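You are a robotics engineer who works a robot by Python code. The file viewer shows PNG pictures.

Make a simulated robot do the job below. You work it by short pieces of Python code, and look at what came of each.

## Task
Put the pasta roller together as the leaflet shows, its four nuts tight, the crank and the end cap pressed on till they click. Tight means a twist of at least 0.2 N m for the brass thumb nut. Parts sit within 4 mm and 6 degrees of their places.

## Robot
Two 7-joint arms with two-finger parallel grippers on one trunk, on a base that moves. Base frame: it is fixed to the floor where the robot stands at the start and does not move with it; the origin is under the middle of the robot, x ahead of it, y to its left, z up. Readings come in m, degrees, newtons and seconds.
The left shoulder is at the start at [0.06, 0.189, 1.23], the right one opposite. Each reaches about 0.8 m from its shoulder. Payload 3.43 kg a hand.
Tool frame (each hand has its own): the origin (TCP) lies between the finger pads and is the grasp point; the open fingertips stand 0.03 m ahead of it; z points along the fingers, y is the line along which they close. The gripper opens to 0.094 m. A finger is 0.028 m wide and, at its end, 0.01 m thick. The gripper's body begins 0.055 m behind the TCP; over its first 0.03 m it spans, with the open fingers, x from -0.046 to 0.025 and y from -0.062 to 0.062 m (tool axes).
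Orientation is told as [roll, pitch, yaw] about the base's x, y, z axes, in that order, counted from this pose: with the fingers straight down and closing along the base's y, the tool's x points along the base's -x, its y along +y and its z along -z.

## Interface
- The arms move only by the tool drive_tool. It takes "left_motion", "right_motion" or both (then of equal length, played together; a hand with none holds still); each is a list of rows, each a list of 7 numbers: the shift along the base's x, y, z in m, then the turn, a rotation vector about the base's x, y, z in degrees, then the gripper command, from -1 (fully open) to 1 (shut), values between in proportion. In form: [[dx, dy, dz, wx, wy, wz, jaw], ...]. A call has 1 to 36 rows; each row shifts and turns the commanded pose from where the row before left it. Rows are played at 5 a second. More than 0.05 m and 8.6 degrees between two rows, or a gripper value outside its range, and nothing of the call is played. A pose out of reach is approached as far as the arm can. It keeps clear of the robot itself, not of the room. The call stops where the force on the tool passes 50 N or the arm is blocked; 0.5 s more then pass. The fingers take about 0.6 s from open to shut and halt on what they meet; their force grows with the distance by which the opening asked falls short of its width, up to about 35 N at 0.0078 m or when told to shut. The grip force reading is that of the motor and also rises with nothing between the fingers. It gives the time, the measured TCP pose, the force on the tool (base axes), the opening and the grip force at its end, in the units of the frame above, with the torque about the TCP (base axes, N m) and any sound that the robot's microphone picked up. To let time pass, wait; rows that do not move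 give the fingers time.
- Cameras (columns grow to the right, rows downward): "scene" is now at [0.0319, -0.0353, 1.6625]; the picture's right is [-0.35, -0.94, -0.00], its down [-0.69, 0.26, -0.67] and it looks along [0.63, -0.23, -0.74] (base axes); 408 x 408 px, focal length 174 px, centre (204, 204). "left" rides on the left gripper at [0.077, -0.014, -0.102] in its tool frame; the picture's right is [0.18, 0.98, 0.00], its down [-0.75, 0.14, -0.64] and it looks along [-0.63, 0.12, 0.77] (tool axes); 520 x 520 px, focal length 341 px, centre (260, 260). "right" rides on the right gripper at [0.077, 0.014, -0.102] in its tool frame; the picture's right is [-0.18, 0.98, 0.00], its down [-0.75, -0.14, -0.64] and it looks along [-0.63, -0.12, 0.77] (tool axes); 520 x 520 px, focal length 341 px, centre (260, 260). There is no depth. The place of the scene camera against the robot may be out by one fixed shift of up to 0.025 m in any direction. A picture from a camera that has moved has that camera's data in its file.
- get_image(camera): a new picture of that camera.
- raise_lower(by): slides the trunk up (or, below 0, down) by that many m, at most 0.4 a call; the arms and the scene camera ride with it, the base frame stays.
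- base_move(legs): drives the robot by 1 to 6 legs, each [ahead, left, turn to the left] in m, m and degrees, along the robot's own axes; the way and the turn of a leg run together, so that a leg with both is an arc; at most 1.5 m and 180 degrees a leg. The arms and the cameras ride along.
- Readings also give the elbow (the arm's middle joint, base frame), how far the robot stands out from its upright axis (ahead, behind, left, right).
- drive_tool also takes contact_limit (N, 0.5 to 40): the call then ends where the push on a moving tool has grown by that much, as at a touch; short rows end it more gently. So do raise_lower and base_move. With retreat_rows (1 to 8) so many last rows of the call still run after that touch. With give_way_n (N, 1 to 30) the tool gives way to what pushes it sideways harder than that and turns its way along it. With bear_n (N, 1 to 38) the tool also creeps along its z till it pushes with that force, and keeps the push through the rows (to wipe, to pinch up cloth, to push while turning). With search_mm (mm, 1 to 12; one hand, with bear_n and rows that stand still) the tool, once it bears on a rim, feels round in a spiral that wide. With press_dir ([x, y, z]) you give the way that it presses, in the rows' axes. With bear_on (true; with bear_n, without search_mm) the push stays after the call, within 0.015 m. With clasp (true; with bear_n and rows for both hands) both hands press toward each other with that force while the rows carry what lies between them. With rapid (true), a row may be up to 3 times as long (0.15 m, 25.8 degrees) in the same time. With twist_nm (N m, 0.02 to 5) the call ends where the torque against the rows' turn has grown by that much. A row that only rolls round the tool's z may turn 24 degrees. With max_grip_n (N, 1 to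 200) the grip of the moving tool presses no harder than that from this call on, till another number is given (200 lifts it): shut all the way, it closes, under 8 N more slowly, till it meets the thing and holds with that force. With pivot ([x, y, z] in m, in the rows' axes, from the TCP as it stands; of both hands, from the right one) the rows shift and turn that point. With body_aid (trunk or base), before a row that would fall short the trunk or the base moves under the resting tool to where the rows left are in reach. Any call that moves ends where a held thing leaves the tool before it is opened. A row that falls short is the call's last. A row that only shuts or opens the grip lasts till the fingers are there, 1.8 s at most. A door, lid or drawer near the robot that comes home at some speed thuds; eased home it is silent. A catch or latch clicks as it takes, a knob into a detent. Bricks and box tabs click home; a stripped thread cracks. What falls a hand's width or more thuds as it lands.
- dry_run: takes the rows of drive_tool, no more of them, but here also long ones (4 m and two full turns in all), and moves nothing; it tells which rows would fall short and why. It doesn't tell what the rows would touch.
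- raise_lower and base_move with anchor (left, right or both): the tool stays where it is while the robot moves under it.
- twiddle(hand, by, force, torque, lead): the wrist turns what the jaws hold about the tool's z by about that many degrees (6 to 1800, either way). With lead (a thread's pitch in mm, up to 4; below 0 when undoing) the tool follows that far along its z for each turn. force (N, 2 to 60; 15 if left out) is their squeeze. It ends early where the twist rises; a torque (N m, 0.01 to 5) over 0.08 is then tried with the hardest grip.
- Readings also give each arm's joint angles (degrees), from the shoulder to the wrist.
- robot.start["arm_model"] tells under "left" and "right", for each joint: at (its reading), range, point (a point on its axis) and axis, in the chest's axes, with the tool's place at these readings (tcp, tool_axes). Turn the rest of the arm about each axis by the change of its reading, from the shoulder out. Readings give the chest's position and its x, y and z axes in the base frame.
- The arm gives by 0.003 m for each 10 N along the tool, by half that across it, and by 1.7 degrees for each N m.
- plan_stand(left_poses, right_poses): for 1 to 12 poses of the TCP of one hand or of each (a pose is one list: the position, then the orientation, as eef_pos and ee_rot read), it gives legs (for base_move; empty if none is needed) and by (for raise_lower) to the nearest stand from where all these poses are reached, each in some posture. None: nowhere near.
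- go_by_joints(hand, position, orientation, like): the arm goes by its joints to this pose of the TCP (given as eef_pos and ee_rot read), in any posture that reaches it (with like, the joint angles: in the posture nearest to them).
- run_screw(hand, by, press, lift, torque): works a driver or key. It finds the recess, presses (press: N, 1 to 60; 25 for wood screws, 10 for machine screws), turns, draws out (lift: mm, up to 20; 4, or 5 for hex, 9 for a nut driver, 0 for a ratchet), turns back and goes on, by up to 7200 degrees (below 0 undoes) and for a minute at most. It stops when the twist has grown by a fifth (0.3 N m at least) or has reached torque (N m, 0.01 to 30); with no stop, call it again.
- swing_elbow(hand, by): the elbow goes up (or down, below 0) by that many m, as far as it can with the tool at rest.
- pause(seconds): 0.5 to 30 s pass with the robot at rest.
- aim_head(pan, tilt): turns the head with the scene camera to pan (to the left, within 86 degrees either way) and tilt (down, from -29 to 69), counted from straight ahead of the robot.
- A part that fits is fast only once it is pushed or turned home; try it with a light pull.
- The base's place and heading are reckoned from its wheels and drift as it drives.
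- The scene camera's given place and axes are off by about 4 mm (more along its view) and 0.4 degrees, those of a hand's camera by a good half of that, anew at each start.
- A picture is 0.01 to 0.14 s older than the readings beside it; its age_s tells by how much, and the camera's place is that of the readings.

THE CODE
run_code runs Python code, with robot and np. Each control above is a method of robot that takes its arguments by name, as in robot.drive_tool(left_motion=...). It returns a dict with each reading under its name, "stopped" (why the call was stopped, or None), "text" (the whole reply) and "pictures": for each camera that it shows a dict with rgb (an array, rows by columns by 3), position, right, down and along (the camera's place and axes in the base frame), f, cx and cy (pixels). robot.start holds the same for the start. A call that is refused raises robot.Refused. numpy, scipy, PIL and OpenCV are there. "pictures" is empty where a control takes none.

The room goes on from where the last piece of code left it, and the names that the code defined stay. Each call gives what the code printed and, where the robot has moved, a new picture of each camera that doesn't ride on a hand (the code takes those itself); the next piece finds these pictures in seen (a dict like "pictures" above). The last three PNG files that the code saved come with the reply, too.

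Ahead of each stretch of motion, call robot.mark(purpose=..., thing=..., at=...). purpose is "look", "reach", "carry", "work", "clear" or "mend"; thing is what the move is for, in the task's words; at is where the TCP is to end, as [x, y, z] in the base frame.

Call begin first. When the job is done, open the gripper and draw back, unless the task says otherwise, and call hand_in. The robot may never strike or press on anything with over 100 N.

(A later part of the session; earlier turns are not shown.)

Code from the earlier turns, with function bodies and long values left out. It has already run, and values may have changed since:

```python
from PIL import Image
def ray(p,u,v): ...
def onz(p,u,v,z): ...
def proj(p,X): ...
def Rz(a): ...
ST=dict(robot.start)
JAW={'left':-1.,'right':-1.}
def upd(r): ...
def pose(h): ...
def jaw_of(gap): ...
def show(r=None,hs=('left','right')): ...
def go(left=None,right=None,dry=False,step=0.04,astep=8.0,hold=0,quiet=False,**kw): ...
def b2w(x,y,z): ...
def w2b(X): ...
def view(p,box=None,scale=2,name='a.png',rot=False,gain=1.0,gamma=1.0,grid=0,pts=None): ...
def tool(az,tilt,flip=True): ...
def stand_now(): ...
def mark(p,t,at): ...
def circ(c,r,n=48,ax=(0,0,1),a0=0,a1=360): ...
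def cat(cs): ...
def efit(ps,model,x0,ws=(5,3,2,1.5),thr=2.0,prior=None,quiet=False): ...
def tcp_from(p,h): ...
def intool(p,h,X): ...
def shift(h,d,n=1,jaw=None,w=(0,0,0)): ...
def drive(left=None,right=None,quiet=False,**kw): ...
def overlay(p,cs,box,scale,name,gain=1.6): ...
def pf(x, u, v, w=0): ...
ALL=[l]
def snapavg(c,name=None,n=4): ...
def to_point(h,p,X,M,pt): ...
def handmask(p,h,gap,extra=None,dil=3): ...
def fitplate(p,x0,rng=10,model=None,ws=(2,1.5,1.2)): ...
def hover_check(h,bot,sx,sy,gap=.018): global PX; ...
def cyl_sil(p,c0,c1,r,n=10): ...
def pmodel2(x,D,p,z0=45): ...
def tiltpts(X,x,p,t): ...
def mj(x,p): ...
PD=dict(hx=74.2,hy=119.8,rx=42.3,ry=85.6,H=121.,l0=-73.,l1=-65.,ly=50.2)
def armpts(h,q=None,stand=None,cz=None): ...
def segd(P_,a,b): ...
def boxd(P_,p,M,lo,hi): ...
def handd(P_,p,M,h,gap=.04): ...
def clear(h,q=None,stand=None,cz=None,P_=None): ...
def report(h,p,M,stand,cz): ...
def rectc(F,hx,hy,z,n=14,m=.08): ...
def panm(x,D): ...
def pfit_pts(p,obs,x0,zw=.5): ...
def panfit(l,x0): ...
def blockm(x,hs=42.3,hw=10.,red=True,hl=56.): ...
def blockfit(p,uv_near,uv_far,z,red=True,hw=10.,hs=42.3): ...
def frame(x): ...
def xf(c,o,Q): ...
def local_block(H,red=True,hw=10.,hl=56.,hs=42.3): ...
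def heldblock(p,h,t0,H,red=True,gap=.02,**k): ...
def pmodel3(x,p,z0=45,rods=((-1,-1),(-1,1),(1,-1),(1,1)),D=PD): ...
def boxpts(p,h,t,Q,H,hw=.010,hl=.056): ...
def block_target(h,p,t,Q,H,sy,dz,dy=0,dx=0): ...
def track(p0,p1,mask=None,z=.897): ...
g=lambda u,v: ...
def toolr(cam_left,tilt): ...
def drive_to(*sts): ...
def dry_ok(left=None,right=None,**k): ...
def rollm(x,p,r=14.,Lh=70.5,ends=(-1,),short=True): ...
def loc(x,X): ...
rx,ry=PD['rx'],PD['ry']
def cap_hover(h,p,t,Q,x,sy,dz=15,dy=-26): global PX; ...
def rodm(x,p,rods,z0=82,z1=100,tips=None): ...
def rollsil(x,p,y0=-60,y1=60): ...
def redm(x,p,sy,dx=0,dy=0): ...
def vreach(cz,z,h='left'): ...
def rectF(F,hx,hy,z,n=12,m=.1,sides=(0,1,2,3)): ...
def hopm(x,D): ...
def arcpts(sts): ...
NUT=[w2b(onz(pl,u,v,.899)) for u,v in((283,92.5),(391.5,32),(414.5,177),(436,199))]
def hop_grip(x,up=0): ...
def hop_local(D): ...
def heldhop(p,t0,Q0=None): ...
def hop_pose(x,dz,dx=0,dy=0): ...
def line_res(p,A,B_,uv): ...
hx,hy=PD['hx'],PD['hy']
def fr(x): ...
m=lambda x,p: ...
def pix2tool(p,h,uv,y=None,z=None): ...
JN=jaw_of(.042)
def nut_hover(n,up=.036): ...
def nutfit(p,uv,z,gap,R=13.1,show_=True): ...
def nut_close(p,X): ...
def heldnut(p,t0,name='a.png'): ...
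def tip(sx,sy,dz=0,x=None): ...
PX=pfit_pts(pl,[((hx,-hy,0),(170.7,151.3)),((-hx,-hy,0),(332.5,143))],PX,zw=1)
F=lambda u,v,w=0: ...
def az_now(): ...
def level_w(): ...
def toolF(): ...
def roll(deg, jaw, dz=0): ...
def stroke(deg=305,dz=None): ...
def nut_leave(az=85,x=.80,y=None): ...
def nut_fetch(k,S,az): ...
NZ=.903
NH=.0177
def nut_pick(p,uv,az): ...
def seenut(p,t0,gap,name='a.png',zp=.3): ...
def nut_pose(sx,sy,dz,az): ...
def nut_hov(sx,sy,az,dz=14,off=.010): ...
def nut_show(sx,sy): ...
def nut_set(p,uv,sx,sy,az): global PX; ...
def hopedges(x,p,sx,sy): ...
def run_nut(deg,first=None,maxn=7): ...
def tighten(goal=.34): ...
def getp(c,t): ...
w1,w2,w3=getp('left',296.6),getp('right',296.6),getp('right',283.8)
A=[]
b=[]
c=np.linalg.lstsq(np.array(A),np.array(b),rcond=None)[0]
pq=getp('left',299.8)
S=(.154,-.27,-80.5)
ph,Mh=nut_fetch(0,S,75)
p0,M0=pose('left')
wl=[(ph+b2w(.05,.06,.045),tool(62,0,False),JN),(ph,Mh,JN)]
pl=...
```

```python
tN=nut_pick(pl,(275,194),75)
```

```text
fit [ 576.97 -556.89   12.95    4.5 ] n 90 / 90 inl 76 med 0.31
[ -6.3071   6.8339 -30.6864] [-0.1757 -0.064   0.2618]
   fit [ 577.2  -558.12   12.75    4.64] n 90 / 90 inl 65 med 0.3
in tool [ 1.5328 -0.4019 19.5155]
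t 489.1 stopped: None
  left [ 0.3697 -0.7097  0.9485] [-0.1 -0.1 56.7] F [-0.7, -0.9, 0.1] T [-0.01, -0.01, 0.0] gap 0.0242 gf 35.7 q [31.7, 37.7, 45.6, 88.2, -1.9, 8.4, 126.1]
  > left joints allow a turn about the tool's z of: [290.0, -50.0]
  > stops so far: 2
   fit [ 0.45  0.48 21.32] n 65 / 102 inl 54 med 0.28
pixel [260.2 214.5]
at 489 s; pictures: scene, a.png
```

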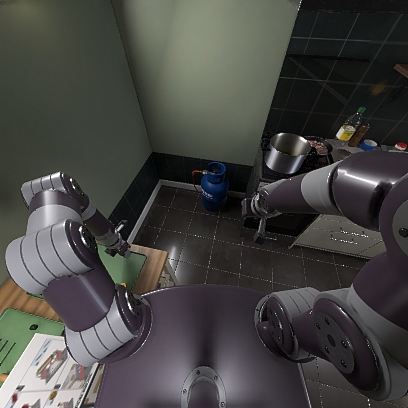

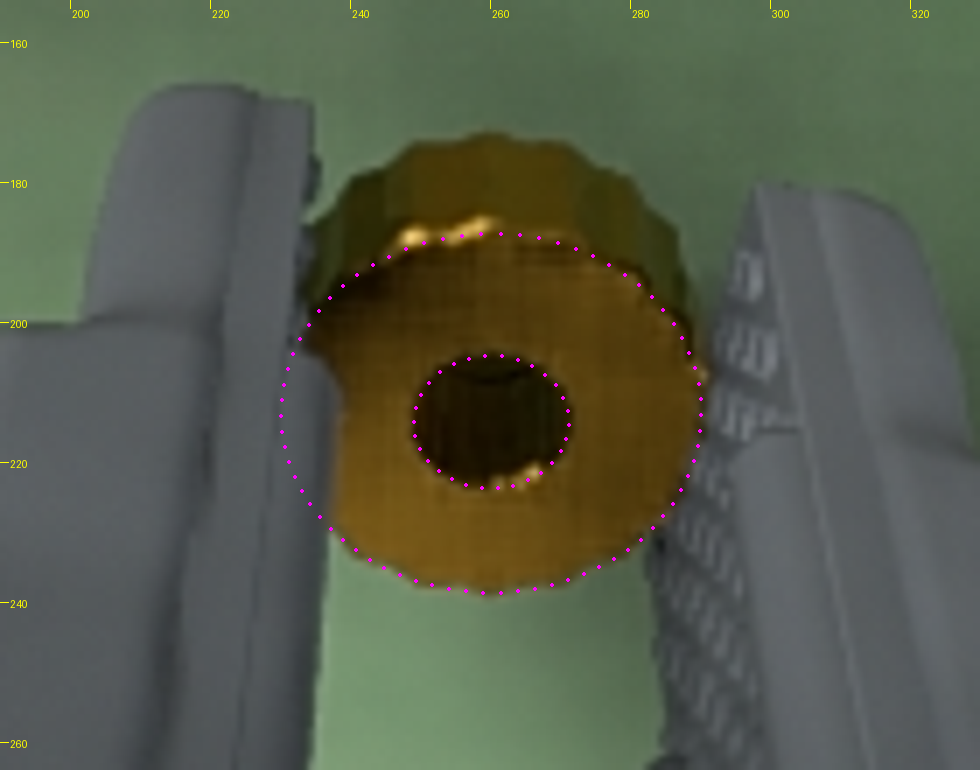

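```python
tN=pix2tool(ALL[-1],'left',(260.2,214.5),z=.0198)/1000;print(tN)
st=stand_now();S=(.178,.34,-79.5)
mark('carry','brass thumb nut',nut_pose(1,1,0,190)[0])
wl=[(b2w(.70,-.42,1.02),tool(115,0,False),1),(b2w(st[0]+.63,st[1]+.06,1.06),tool(165,0,False),1)]
if dry_ok(left=wl):
    go(left=wl)
    r=upd(robot.raise_lower(by=.045));print(r['stopped'],ST['chest position'])
    r=drive_to(S)
    hv=nut_hov(1,1,192);report('left',*hv,stand_now(),ST['chest position'][2]);dry_ok(left=[hv])
    pl=snapavg('left');overlay(pl,pmodel3(PX,pl,104),(0,0,520,340),2,'a.png',1.3)
```

```text
[0.0014 0.0003 0.0198]
12 rows; every row is in reach
t 491.0 stopped: stopped in row 8 (left hand): the held thing left the tool; the commanded pose is now the measured one
  left [ 0.5503 -0.5996  1.0232] [  0.4   0.5 102.3] F [0.8, -0.4, 0.3] T [-0.02, -0.01, 0.01] gap 0.0 gf 27.2 q [67.1, 29.2, 39.3, 91.0, 1.8, 20.3, 132.7]
  > left joints allow a turn about the tool's z of: [300.0, -40.0]
  > stops so far: 2
  > stopped in row 8 (left hand): the held thing left the tool; the commanded pose is now the measured one
None [0.0666, -0.3142, 1.3517]
base None [  0.1756   0.3148 -79.4   ]
left slope 37 .. 43 clear 0.285 .. 0.271 best (8.0, array([112.,  70.,  -3.,  66.,  -0.,  47., 159.])) {'fing': np.float64(0.422), 'body': np.float64(0.383), 'cam': np.float64(0.498)}
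10 rows; every row is in reach
at 496 s; pictures: scene, a.png
```

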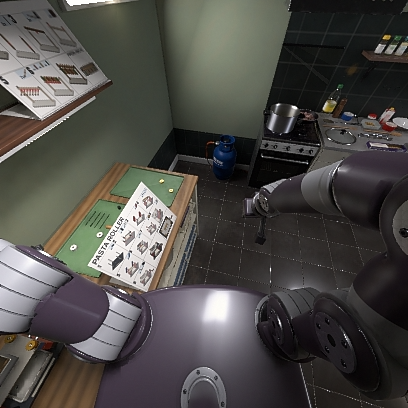

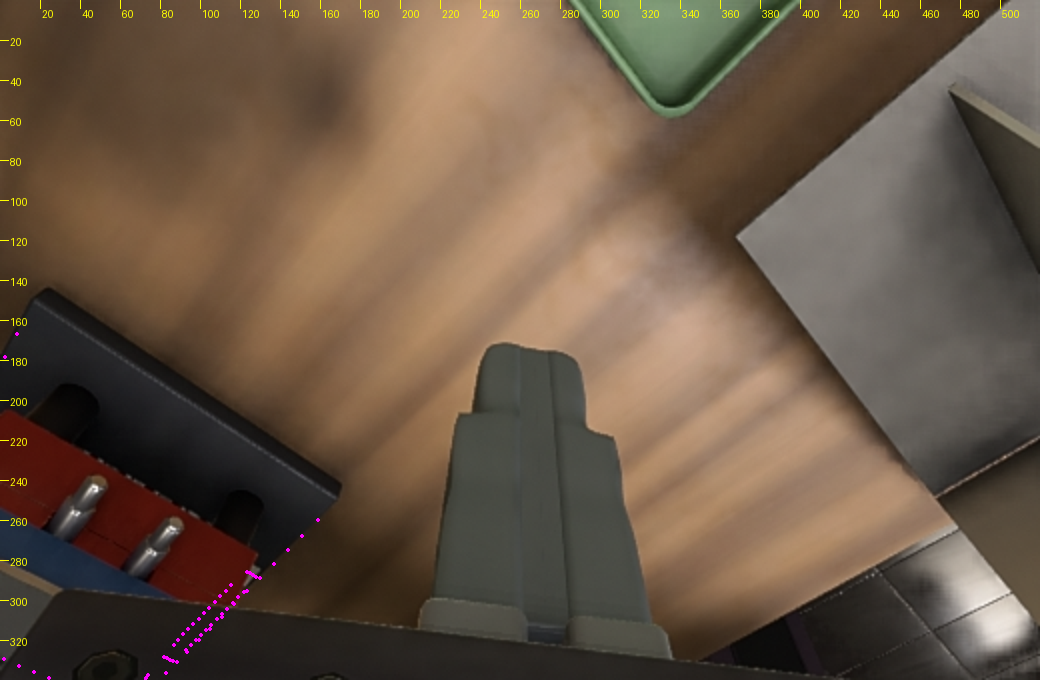

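```python
print(ST.get('heard'));ST.pop('heard',None)
ps=snapavg('scene');view(ps,(40,150,210,300),7,'a.png',gain=1.2,grid=10,pts=[b2w(*NUT[0]),b2w(*NUT[1])])
show()
```

```text
None
t 496.1 stopped: None
  left [ 0.7597 -0.0342  1.0684] [  0.4   0.5 103.2] F [0.7, -0.2, 0.1] T [0.0, 0.04, -0.04] gap 0.0 gf 26.8 q [67.2, 29.3, 39.1, 91.0, 1.9, 20.5, 132.6]
  right [ 0.0586 -0.0925  1.2796] [  0.  -25.2 -98. ] F [0.3, 0.8, -0.9] T [-0.02, 0.02, 0.02] gap 0.0306 gf 0.1 q [-7.5, -8.4, 14.1, 137.7, -15.1, 12.1, 21.5]
  > stops so far: 2
at 496 s; pictures: a.png
```

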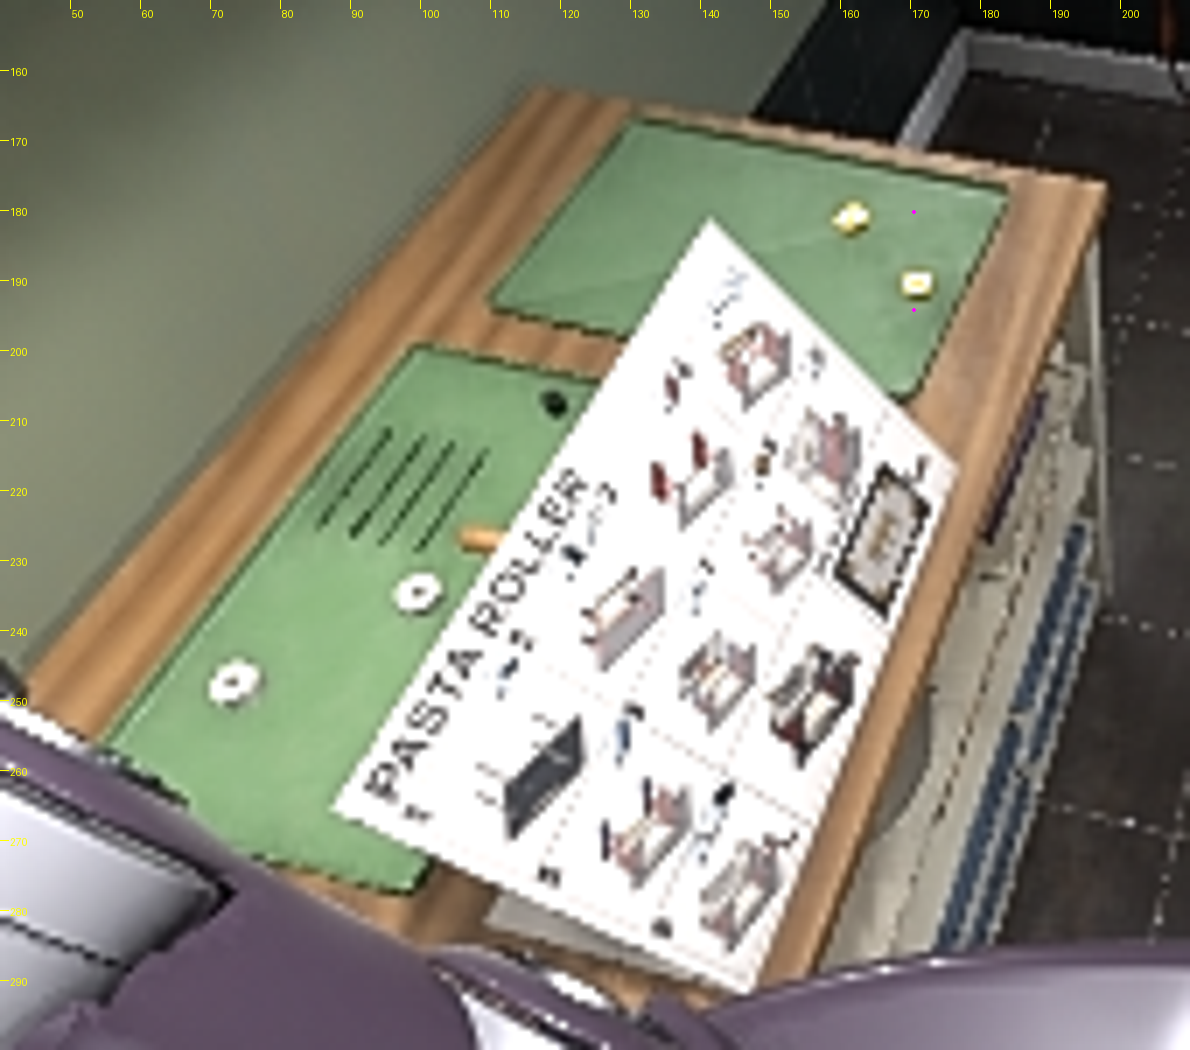

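```python
e=NUT[1]-w2b(onz(ps,171,190.3,.899));NUT[0]=w2b(onz(ps,161.5,181,.899))+e;print(NUT[0],e)
def chk(r):
    if r['stopped']: raise RuntimeError(r['stopped'])
    return r
S=(.157,-.27,-80.5);ph=b2w(NUT[0][0],NUT[0][1],.965);Mh=tool(90,0,False)
mark('mend','brass thumb nut',ph-[0,0,.045])
p0,M0=pose('left');JAW['left']=1.
chk(go(left=[(p0+b2w(.035,-.05,0),tool(105,0,False),JN)],quiet=True))
chk(drive_to(S))
if dry_ok(left=[(ph,Mh,JN)]):
    chk(go(left=[(ph,Mh,JN)]))
    pl=snapavg('left');view(pl,(0,0,520,340),2.3,'b.png',gain=1.4,grid=20,pts=[b2w(*NUT[0]),b2w(*NUT[1])])
```

```text
[ 0.6351 -0.5072  0.899 ] [-0.0083  0.0357  0.    ]
base None [  0.1646  -0.269  -79.8   ]
5 rows; every row is in reach
t 502.5 stopped: None
  left [ 0.4393 -0.6811  0.963 ] [ 0.  -0.2 71.6] F [0.8, -0.7, -0.1] T [0.01, 0.0, -0.02] gap 0.0422 gf 0.1 q [42.2, 44.7, 44.3, 83.1, -0.7, 8.0, 128.7]
  > left joints allow a turn about the tool's z of: [300.0, -40.0]
  > stops so far: 2
at 502 s; pictures: scene, b.png
```

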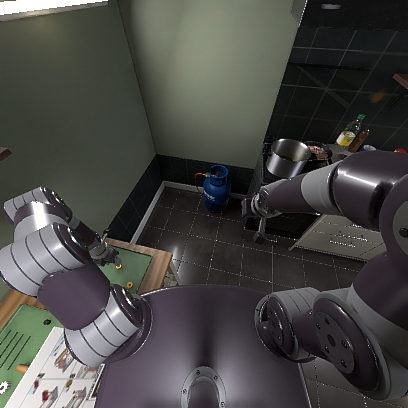

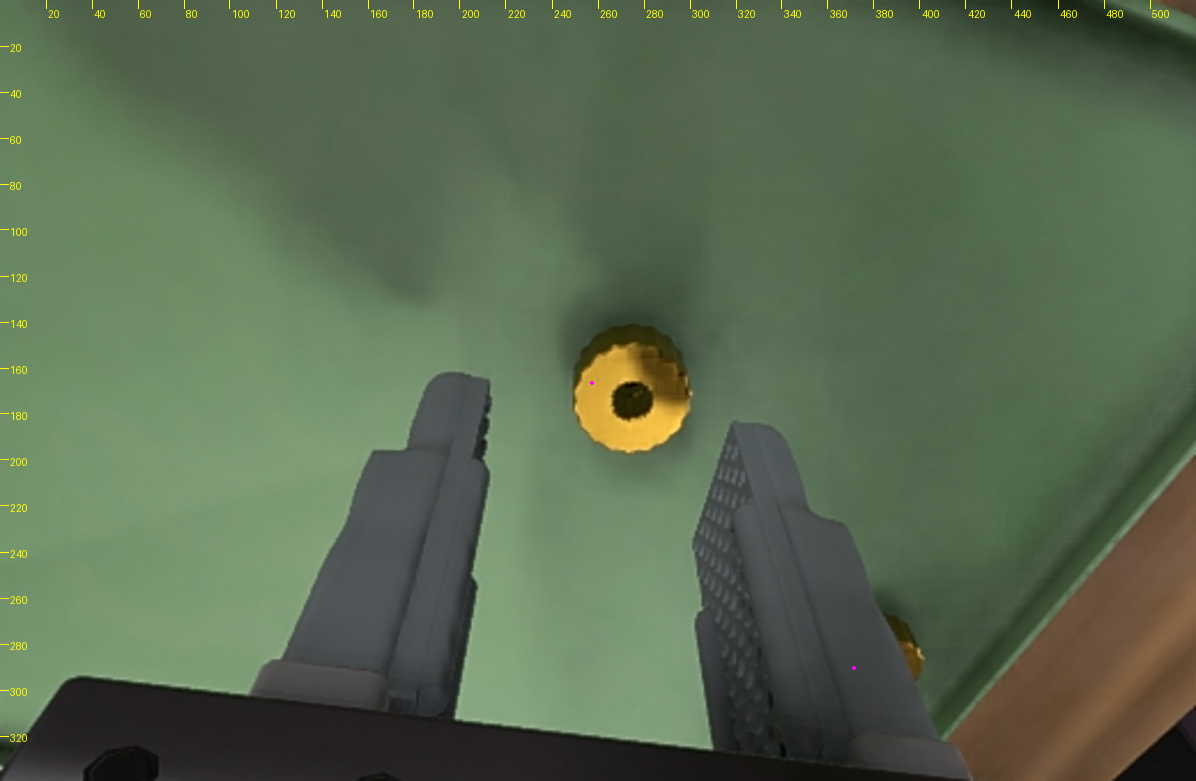

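```python
TN=np.array([.0021,.0006,.0145])
def nutpix(p,t0):
    a,B=tcp_from(p,'left');t=seenut(p,t0,.025,name=None,zp=20);return t,proj(p,a+B@t)
def nut_pick(p,uv,az):
    X,v=nutfit(p,uv,NZ,.042,R=12.7,show_=False)
    d,w=to_point('left',p,X,tool(az,0,False),TN);print(w2b(d)*1000,w)
    chk(drive(left=shift('left',d,3,JN,w),quiet=True))
    q=snapavg('left');X,v=nutfit(q,proj(q,X),NZ,.042,R=12.7,show_=False);t=intool(q,'left',X);print('in tool',t*1000)
    _,M=pose('left');e=t-TN;e[2]=max(0,e[2])*.7
    if np.linalg.norm(e)>.005: raise RuntimeError('far off')
    chk(drive(left=shift('left',M@e,1,jaw_of(.036))+shift('left',[0,0,0],1,1.0),quiet=True,max_grip_n=22))
    q1=snapavg('left');t1,u1=nutpix(q1,[TN[0],TN[1],t[2]-e[2]])
    mark('carry','brass thumb nut',pose('left')[0]+[0,0,.025])
    chk(drive(left=shift('left',[0,0,.022],3,1.0)))
    q2=snapavg('left');t2,u2=nutpix(q2,t1);print('creep px',u2-u1)
    im=np.concatenate([np.asarray(p['rgb'],float)[150:260,195:325] for p in (q1,q2)],1)
    Image.fromarray(np.clip(im*1.4,0,255).astype(np.uint8)).resize((1560,660),Image.BICUBIC).save('a.png')
    return t2
mark('mend','brass thumb nut',ph-[0,0,.047])
tN=nut_pick(pl,(275,174),90)
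```

```text
fit [ 625.87 -506.34   12.75    4.53] n 90 / 90 inl 79 med 0.26
[ -7.5133   0.819  -45.5132] [-0.1679 -0.0734 -0.0471]
   fit [ 627.04 -506.2    12.86    4.54] n 82 / 90 inl 66 med 0.36
in tool [ 2.6246  3.2607 14.6252]
   fit [ 2.33  0.22 14.54] n 67 / 102 inl 44 med 0.33
pixel [260.5 219.5]
t 505.5 stopped: None
  left [ 0.433  -0.6803  0.9416] [ 0.   0.1 71.6] F [-0.2, 0.7, -0.3] T [0.01, 0.02, -0.03] gap 0.0232 gf 20.3 q [41.2, 48.4, 44.6, 81.2, -0.1, 5.6, 129.1]
  > left joints allow a turn about the tool's z of: [360.0, -200.0]
  > stops so far: 2
   fit [ 2.18  0.22 14.54] n 66 / 102 inl 41 med 0.42
pixel [260.4 219.8]
creep px [-0.0735  0.2709]
at 506 s; pictures: scene, a.png
```

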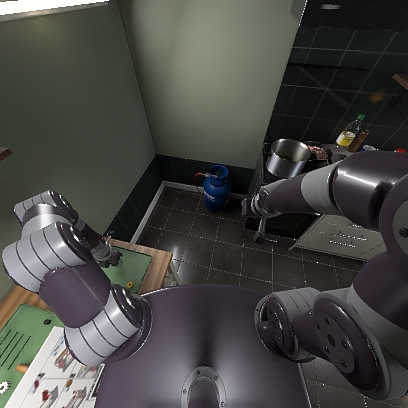

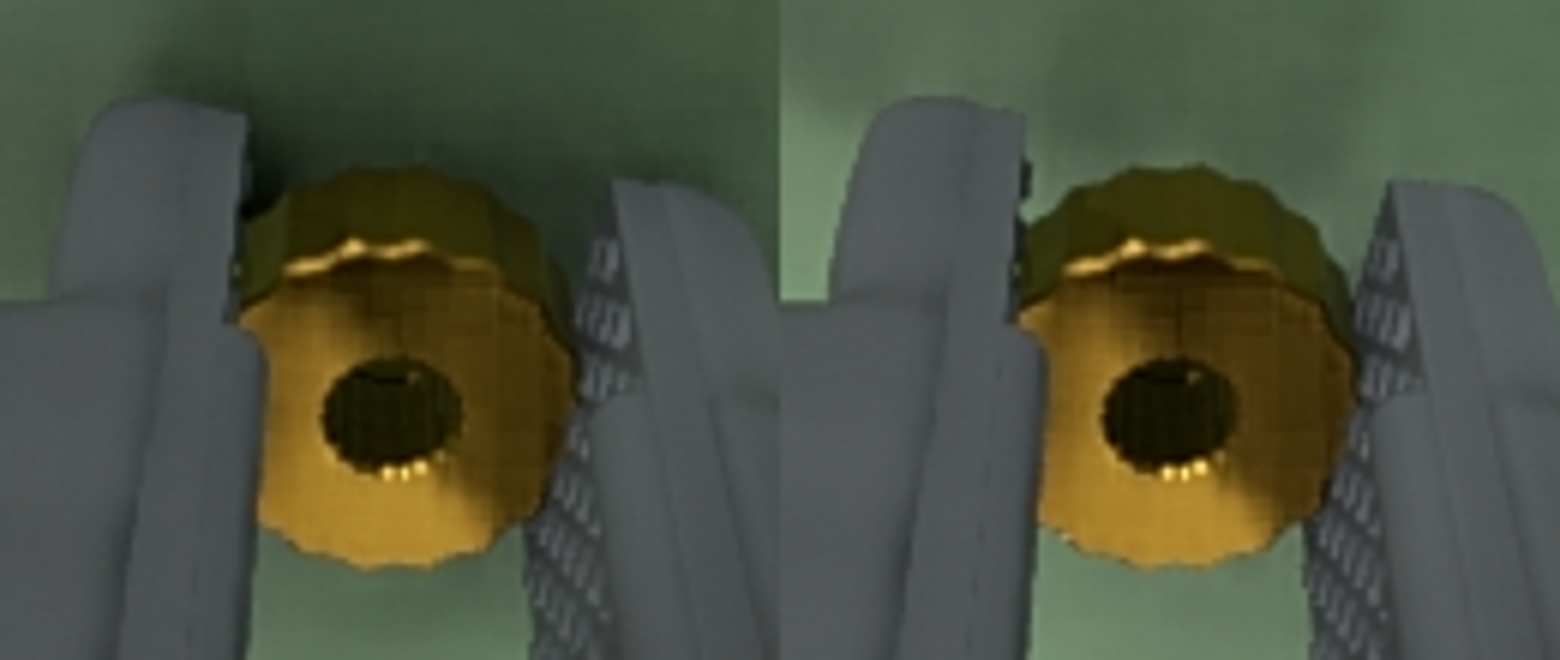

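```python
st=stand_now();S=(.178,.34,-79.5)
mark('carry','brass thumb nut',nut_pose(1,1,0,190)[0])
wl=[(b2w(.71,-.41,1.02),tool(125,0,False),1),(b2w(st[0]+.63,st[1]+.06,1.10),tool(170,0,False),1)]
if dry_ok(left=wl):
    chk(go(left=wl))
    t,u=nutpix(snapavg('left'),tN)
    if abs(u[1]-219.6)>1.2: raise RuntimeError('creep')
    chk(drive_to(S))
    hv=nut_hov(1,1,192);report('left',*hv,stand_now(),ST['chest position'][2]);dry_ok(left=[hv])
    pl=snapavg('left');overlay(pl,pmodel3(PX,pl,104),(0,0,520,340),2,'a.png',1.3)
```

```text
11 rows; every row is in reach
t 508.3 stopped: None
  left [ 0.6898 -0.4484  1.1025] [ -0.2   0.1 151.3] F [-0.6, -0.2, -0.7] T [0.03, 0.02, -0.03] gap 0.0232 gf 20.7 q [91.5, 37.5, 29.1, 78.1, -0.3, 34.9, 158.7]
  > left joints allow a turn about the tool's z of: [330.0, -10.0]
  > stops so far: 2
   fit [ 2.29  0.22 14.54] n 67 / 102 inl 58 med 0.28
pixel [260.4 219.6]
base None [  0.1846   0.3226 -80.4   ]
left slope 37 .. 46 clear 0.282 .. 0.27 best (11.0, array([113.,  68.,  -2.,  69.,  -0.,  44., 159.])) {'fing': np.float64(0.422), 'body': np.float64(0.383), 'cam': np.float64(0.497)}
5 rows; every row is in reach
at 512 s; pictures: scene, a.png
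```

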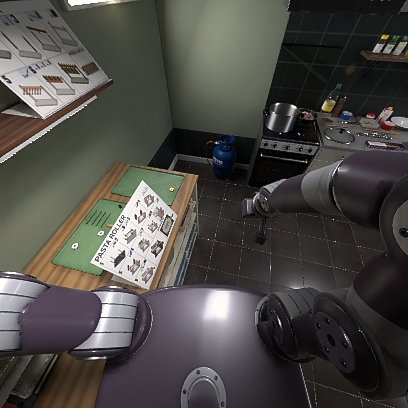

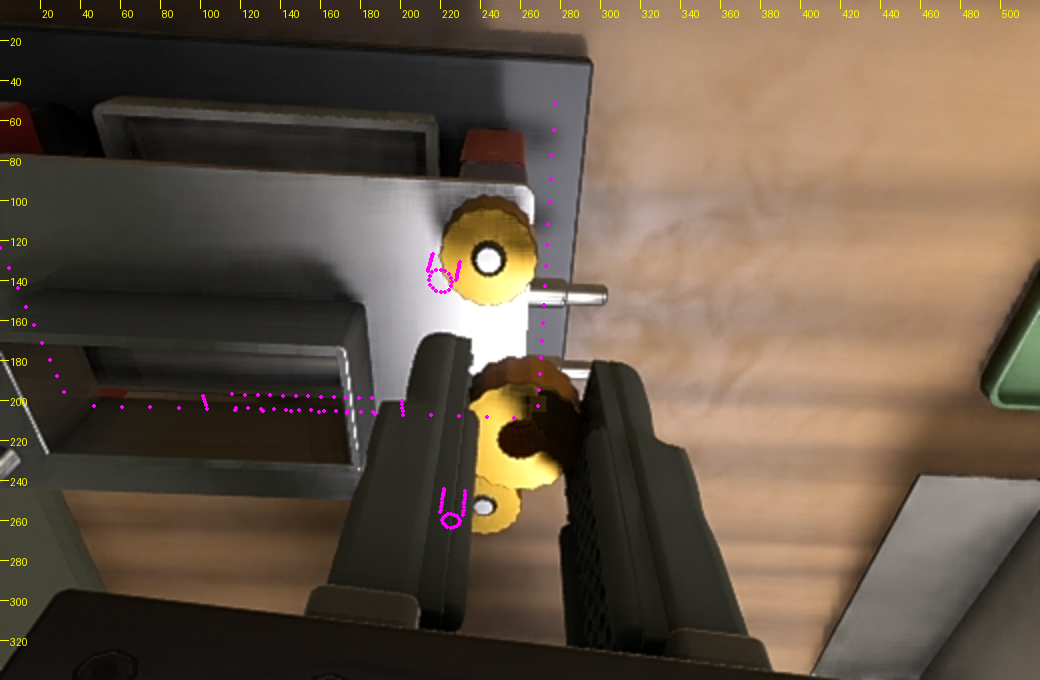

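```python
PX=pfit_pts(pl,[((rx,-ry,PD['H']),(244,129.5)),((-rx,-ry,PD['H']),(241.7,253)),((hx,-hy,0),(296.3,31.5))],np.r_[PX[:3],897],zw=3);PX[3]=897
hv=nut_hov(1,1,190,dz=16)
if dry_ok(left=[hv]):
    chk(go(left=[hv],step=.03));pl=nut_show(1,1)
```

```text
pts fit [793.49 482.09  -2.23 896.98] res [-0.1 -0.4  0.1  0.5  0.   0.2 -0.1]
5 rows; every row is in reach
t 514.7 stopped: None
  left [0.9599 0.2742 1.0693] [  0.1  -0.3 171.3] F [-0.1, 0.2, -1.0] T [0.01, -0.04, 0.03] gap 0.0232 gf 20.0 q [111.1, 57.8, 19.3, 56.8, -0.1, 46.2, 159.0]
  > left joints allow a turn about the tool's z of: [330.0, -10.0]
  > stops so far: 2
at 515 s; pictures: scene, a.png
```

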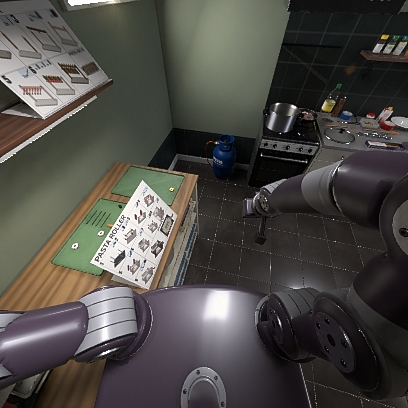

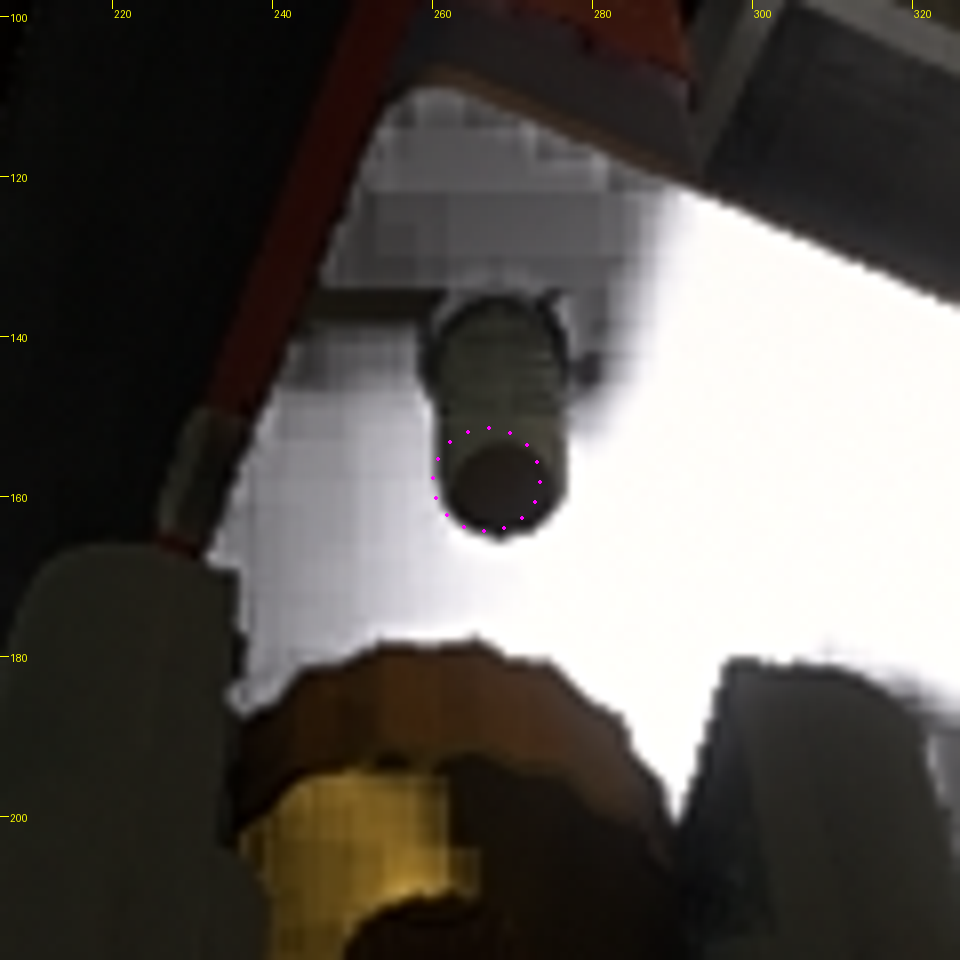

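```python
def nutmask(p):
    a,B=tcp_from(p,'left');handmask(p,'left',.025,extra=np.array([a+B@(tN+[.0135*np.cos(k),.0135*np.sin(k),z]) for k in np.arange(0,6.3,.3) for z in(0,.012)]),dil=2)
def nut_set(p,uv,sx,sy,az,ex=None):
    global PX
    ex=sx if ex is None else ex
    T=onz(p,*uv,tip(sx,sy)[2]);e=w2b(T-tip(sx,sy))*1000;print('tip off model',e);PX=PX+np.array([e[0],e[1],0,0])
    d,w=to_point('left',p,T+[0,0,NH+.003],tool(az,0,False),tN);z0=pose('left')[0][2]+d[2]-.003
    chk(drive(left=shift('left',d,3,w=w),quiet=True))
    q=snapavg('left');nutmask(p);nutmask(q);m=lambda x,p:hopedges(x,p,ex,sy)
    xa=efit(p,m,PX[:3],ws=(3,2,1.5),prior=[0,0,2]);xb=efit(q,m,xa,ws=(5,3,2,1.5),prior=[0,0,2])
    T2=T+pf(np.r_[xb,PX[3]],sx*rx,sy*ry)-pf(np.r_[xa,PX[3]],sx*rx,sy*ry);e=intool(q,'left',T2)-tN;print('rest',e*1000);e[2]=0
    overlay(q,cat([m(xb,q),circ(T2-[0,0,.0195],.0047,20)]),(160,80,400,260),4,'b.png',1.3)
    if np.linalg.norm(e)>.005: raise RuntimeError('far off')
    r=drive(left=shift('left',pose('left')[1]@e+[0,0,-.001],1)+shift('left',[0,0,-.020],7),contact_limit=4)
    print('below tip',(z0-pose('left')[0][2])*1000,toolF(),r.get('heard'));return z0,T
z0,T=nut_set(pl,(268.4,159.3),1,1,190)
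pl=snapavg('left');view(pl,(190,130,330,260),7,'a.png',gain=1.5)
```

```text
tip off model [-0.3074 -0.9178  0.    ]
   fit [793.29 481.32  -2.23] n 42 / 50 inl 42 med 0.09
   fit [791.34 482.52  -2.23] n 31 / 50 inl 30 med 0.12
rest [-2.5644  0.6231 22.2441]
t 517.0 stopped: stopped in row 4 (left hand): the force on the tool changed by as much as was asked; the commanded pose now lies on the row's line, as far along as the tool got
  left [0.9718 0.2703 1.0515] [  0.1   0.2 171.4] F [-0.2, -0.1, -0.7] T [0.01, 0.0, -0.01] gap 0.0232 gf 20.5 q [110.6, 62.2, 17.9, 53.0, 0.2, 46.7, 159.3]
  > left joints allow a turn about the tool's z of: [330.0, -10.0]
  > stops so far: 2
  > stopped in row 4 (left hand): the force on the tool changed by as much as was asked; the commanded pose now lies on the row's line, as far along as the tool got
below tip 0.8951818213027707 (array([-0.2,  0.1,  0.7]), array([ 0.01, -0.  ,  0.01])) None
at 517 s; pictures: scene, b.png, a.png
```

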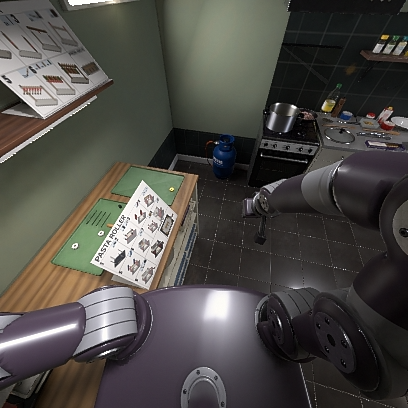

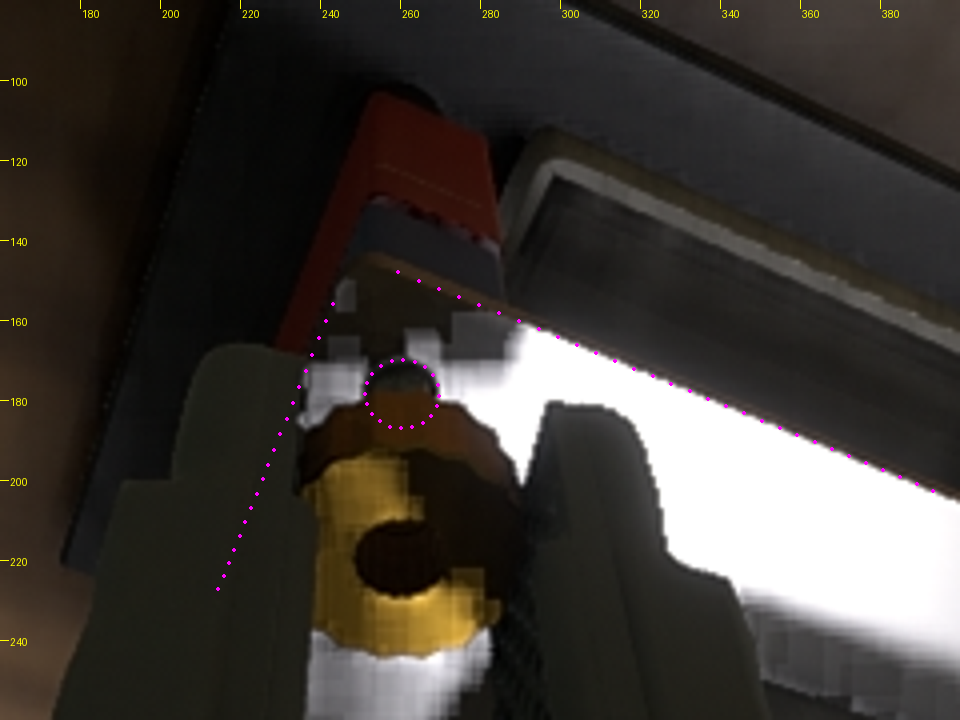

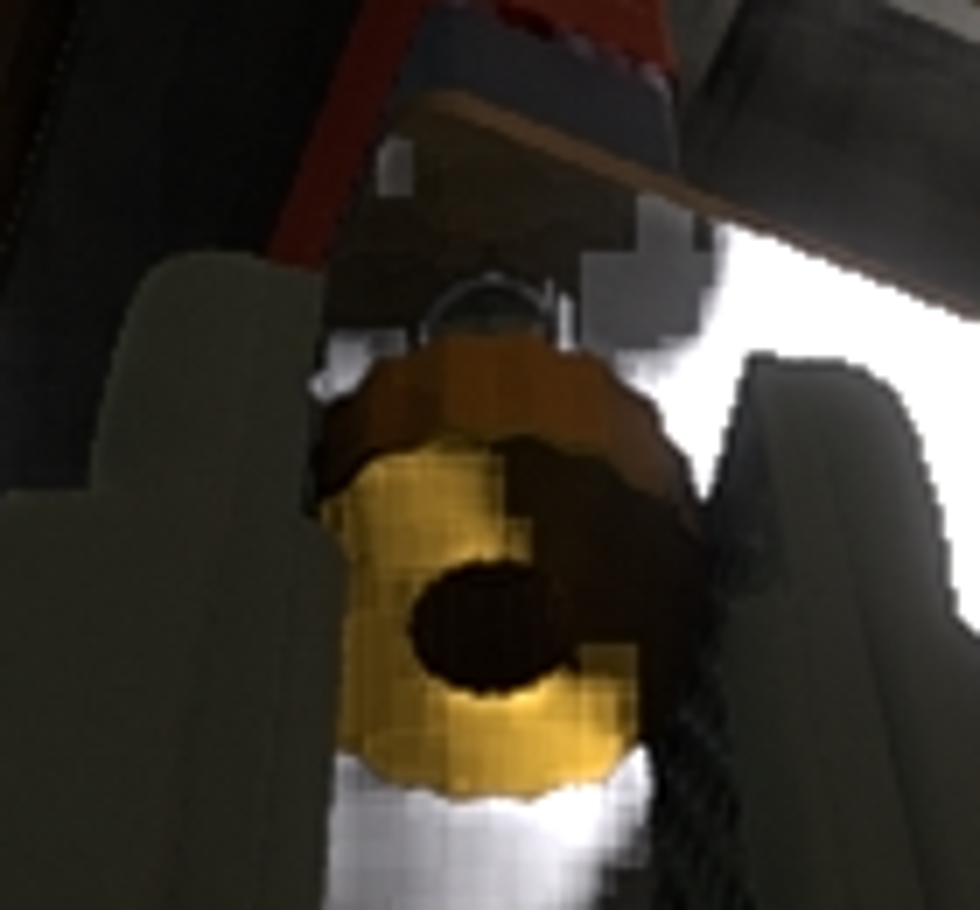

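```python
Ls=[p for p in ALL if p.get('cam')=='left'];ph_,pq,pn=Ls[-3],Ls[-2],Ls[-1]
def resid(ph_,pn,T,sx,sy,ex=None):
    ex=sx if ex is None else ex
    nutmask(pn);m=lambda x,p:hopedges(x,p,ex,sy)
    xa=efit(ph_,m,PX[:3],ws=(3,2,1.5),prior=[0,0,2]);xb=efit(pn,m,xa,ws=(5,3,2,1.5),prior=[0,0,2])
    T2=T+pf(np.r_[xb,PX[3]],sx*rx,sy*ry)-pf(np.r_[xa,PX[3]],sx*rx,sy*ry)
    u=proj(pn,T2-[0,0,.0195]);t=pix2tool(pn,'left',u,z=tN[2]+NH+.0195);print(u,intool(pn,'left',T2)*1000,t,tN*1000)
    overlay(pn,cat([m(xb,pn),circ(T2-[0,0,.0195],.0047,20)]),(200,120,330,240),8,'b.png',1.8);return t/1000-tN
e=resid(ph_,pn,T,1,1)
```

```text
fit [793.29 481.32  -2.23] n 42 / 50 inl 42 med 0.09
   fit [793.25 482.95  -2.12] n 32 / 50 inl 32 med 0.14
[259.1765 178.7988] [ 1.4932 -0.2091 32.5766] [ 1.6463 -0.2474 51.7411] [ 2.1806  0.2191 14.5411]
at 517 s; pictures: b.png
```

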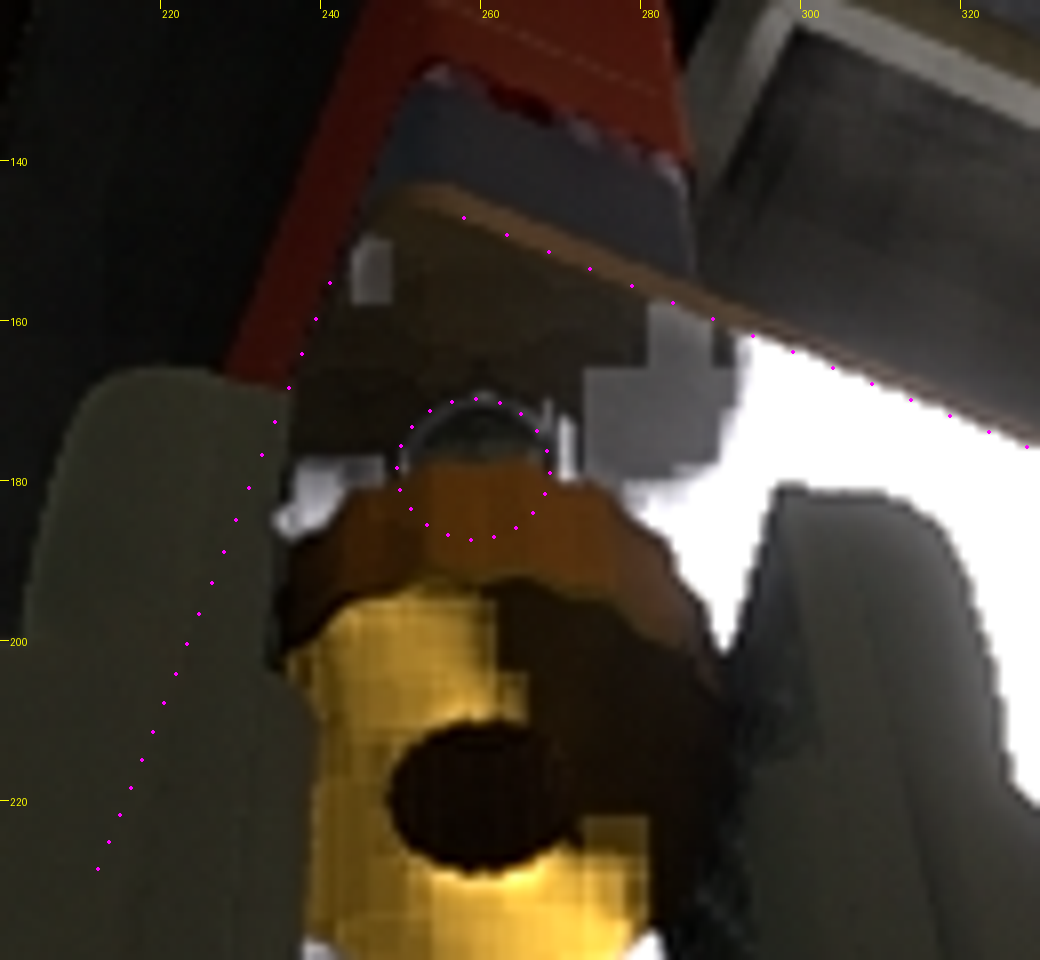

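```python
pb=pose('left')[0]
r=drive(left=shift('left',[0,0,0],2),bear_n=5,search_mm=3)
print([l for l in r['text'].split('\n') if not l.startswith(('right','left_','chest','robot','stands','head','trunk'))])
print('below tip',(z0-pose('left')[0][2])*1000,toolF(),'moved in tool',pose('left')[1].T@(pose('left')[0]-pb)*1000)
pl=snapavg('left');view(pl,(190,130,330,260),7,'a.png',gain=1.5)
```

```text
t 528.6 stopped: stopped in row 2 (left hand): it sank and bears again, or is held from two sides; the commanded pose is now the measured one
  left [0.9731 0.269  1.0392] [  0.    0.4 170.8] F [2.5, 1.1, -1.6] T [-0.01, -0.09, 0.0] gap 0.0232 gf 20.8 q [110.6, 63.7, 18.1, 52.2, 0.2, 45.5, 158.7]
  > left joints allow a turn about the tool's z of: [330.0, -10.0]
  > the left tool went since the first touch: [-0.0001, 0.0, -0.0001]
  > stops so far: 2
  > stopped in row 2 (left hand): it sank and bears again, or is held from two sides; the commanded pose is now the measured one
['time_s: 528.6', "left joints allow a turn about the tool's z of: [330.0, -10.0]", 'the left tool went since the first touch: [-0.0001, 0.0, -0.0001]', 'stops so far: 2', 'stopped in row 2 (left hand): it sank and bears again, or is held from two sides; the commanded pose is now the measured one']
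below tip 13.19518182130297 (array([ 2.3, -1.5,  1.6]), array([0.  , 0.09, 0.  ])) moved in tool [ 1.4052  1.0754 12.3101]
at 529 s; pictures: scene, a.png
```

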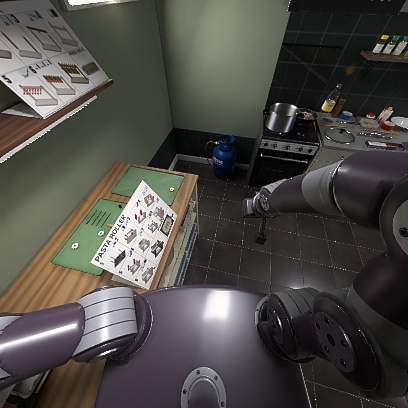

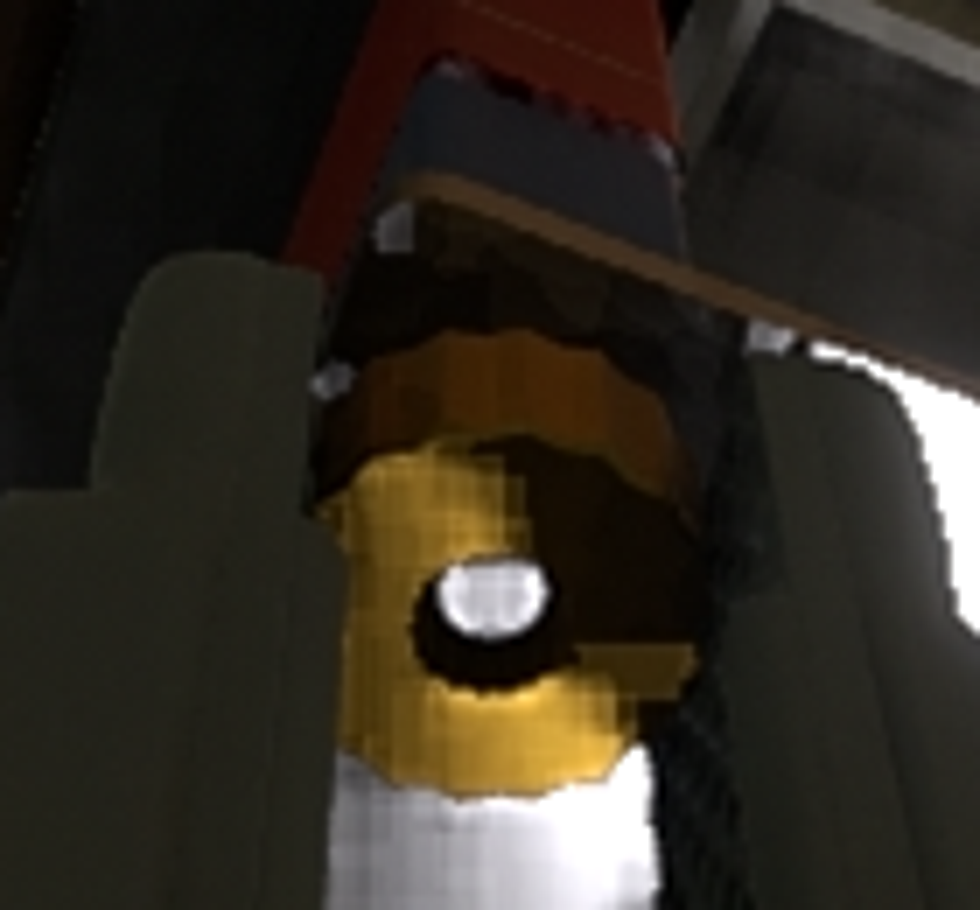

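```python
print(az_now()%360)
drive(left=shift('left',pose('left')[1]@np.array([.0003,-.0002,.0006]),1),quiet=True)
r=run_nut(253,first=az_now()%360+57)
pl=snapavg('left');t=seenut(pl,TN,.025);print(az_now())
```

```text
189.3
0 None z 1.0395 q7 -87.0 [ 3.2 -3.2  0.1] [-0.01  0.06 -0.03] 0.0235 None
1 None z 1.0367 q7 -86.9 [3.9 0.4 0. ] [-0.01  0.05 -0.  ] 0.0253 None
2 None z 1.0355 q7 -86.8 [ 1.9 -3.9  0.3] [-0.05  0.03 -0.01] 0.0238 None
3 None z 1.0349 q7 -87.1 [ 1.1 -2.6 -1.2] [-0.06  0.   -0.03] 0.0252 None
4 None z 1.0336 q7 -86.9 [ 2.7 -1.7  0.1] [ 0.05  0.03 -0.06] 0.0238 None
5 stopped in row 24 (left hand): the torque grew by the amount asked; the commanded pose is now the measured one z 1.0327 q7 -83.2 [ 0.6 -1.7  0.4] [ 0.05 -0.    0.  ] 0.0245 None
   fit [ 2.99  0.21 13.59] n 63 / 102 inl 49 med 0.23
pixel [260.7 219.4]
-53.398603742269685
at 565 s; pictures: scene, a.png
```

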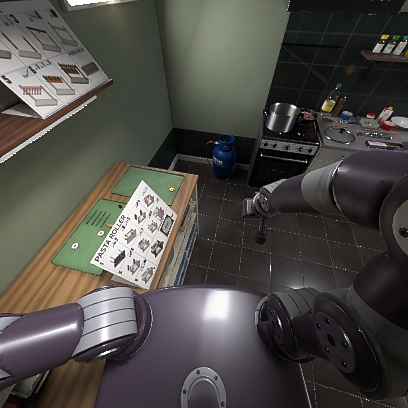

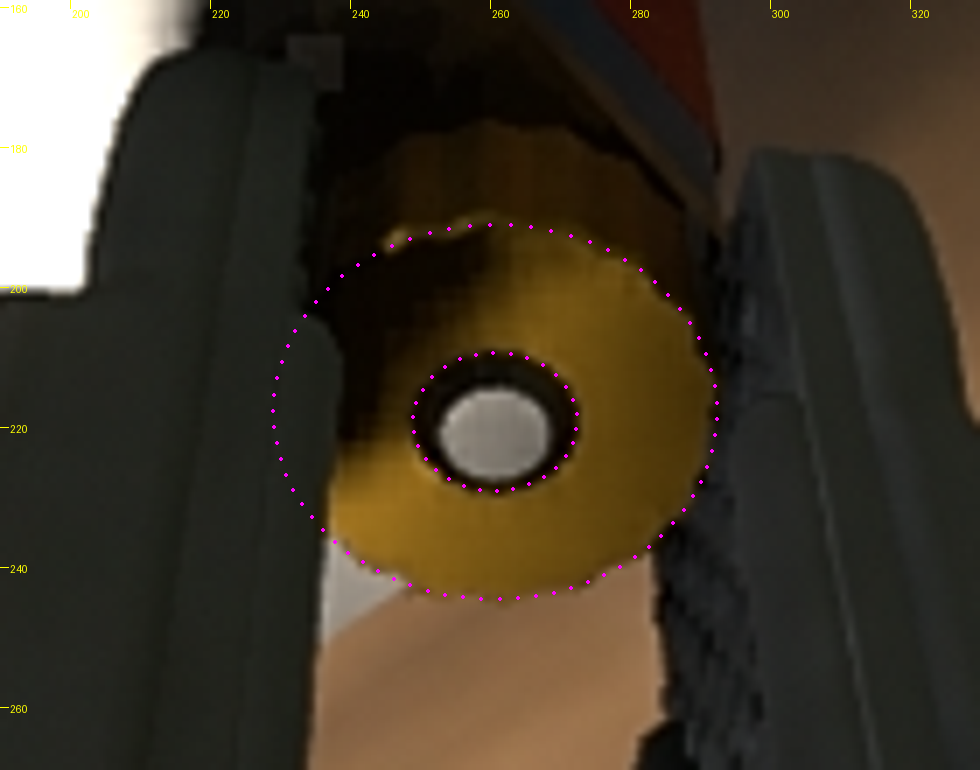

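```python
def tighten(goal=.34,azmin=None):
    drive(left=shift('left',[0,0,0],1,1.),max_grip_n=200,quiet=True)
    for k in range(14):
        tq=ST['left_wrist_torque'][2];print('  Tz',tq,toolF()[0],ST['left_finger_gap'],'az',round(az_now(),1))
        if tq>=goal-.045: return tq
        if azmin is not None and -140<az_now()<azmin: print('at the limit');return
        dg=float(np.clip((goal-tq)/.11,1.0,3.5))
        r=drive(left=shift('left',[0,0,0],2,1.,[0,0,-dg])+shift('left',[0,0,0],1,1.),quiet=True)
        if r.get('heard') or r['stopped']: print(r.get('heard'),r['stopped']);return
print(tighten(azmin=-63))
pl=snapavg('left');view(pl,(0,0,520,340),2,'a.png',gain=1.3)
```

```text
Tz 0.09 [ 1.3 -3.5  0. ] 0.0237 az -53.4
  Tz 0.25 [ 2.  -3.2 -0.1] 0.0237 az -55.1
  Tz 0.24 [ 0.7 -0.6  0.1] 0.0237 az -56.0
  Tz 0.25 [ 1.  -1.8  0.2] 0.0237 az -57.2
  Tz 0.26 [ 2.4 -1.4 -1.1] 0.0237 az -58.3
  Tz 0.2 [ 1.  -2.6 -0.2] 0.0237 az -59.0
  Tz 0.29 [ 0.8 -3.8  0. ] 0.0237 az -60.6
  Tz 0.25 [ 2.6 -2.5  0.3] 0.0237 az -61.2
  Tz 0.3 [ 2.3 -3.7 -0.2] 0.0237 az -62.5
0.3
at 571 s; pictures: scene, a.png
```

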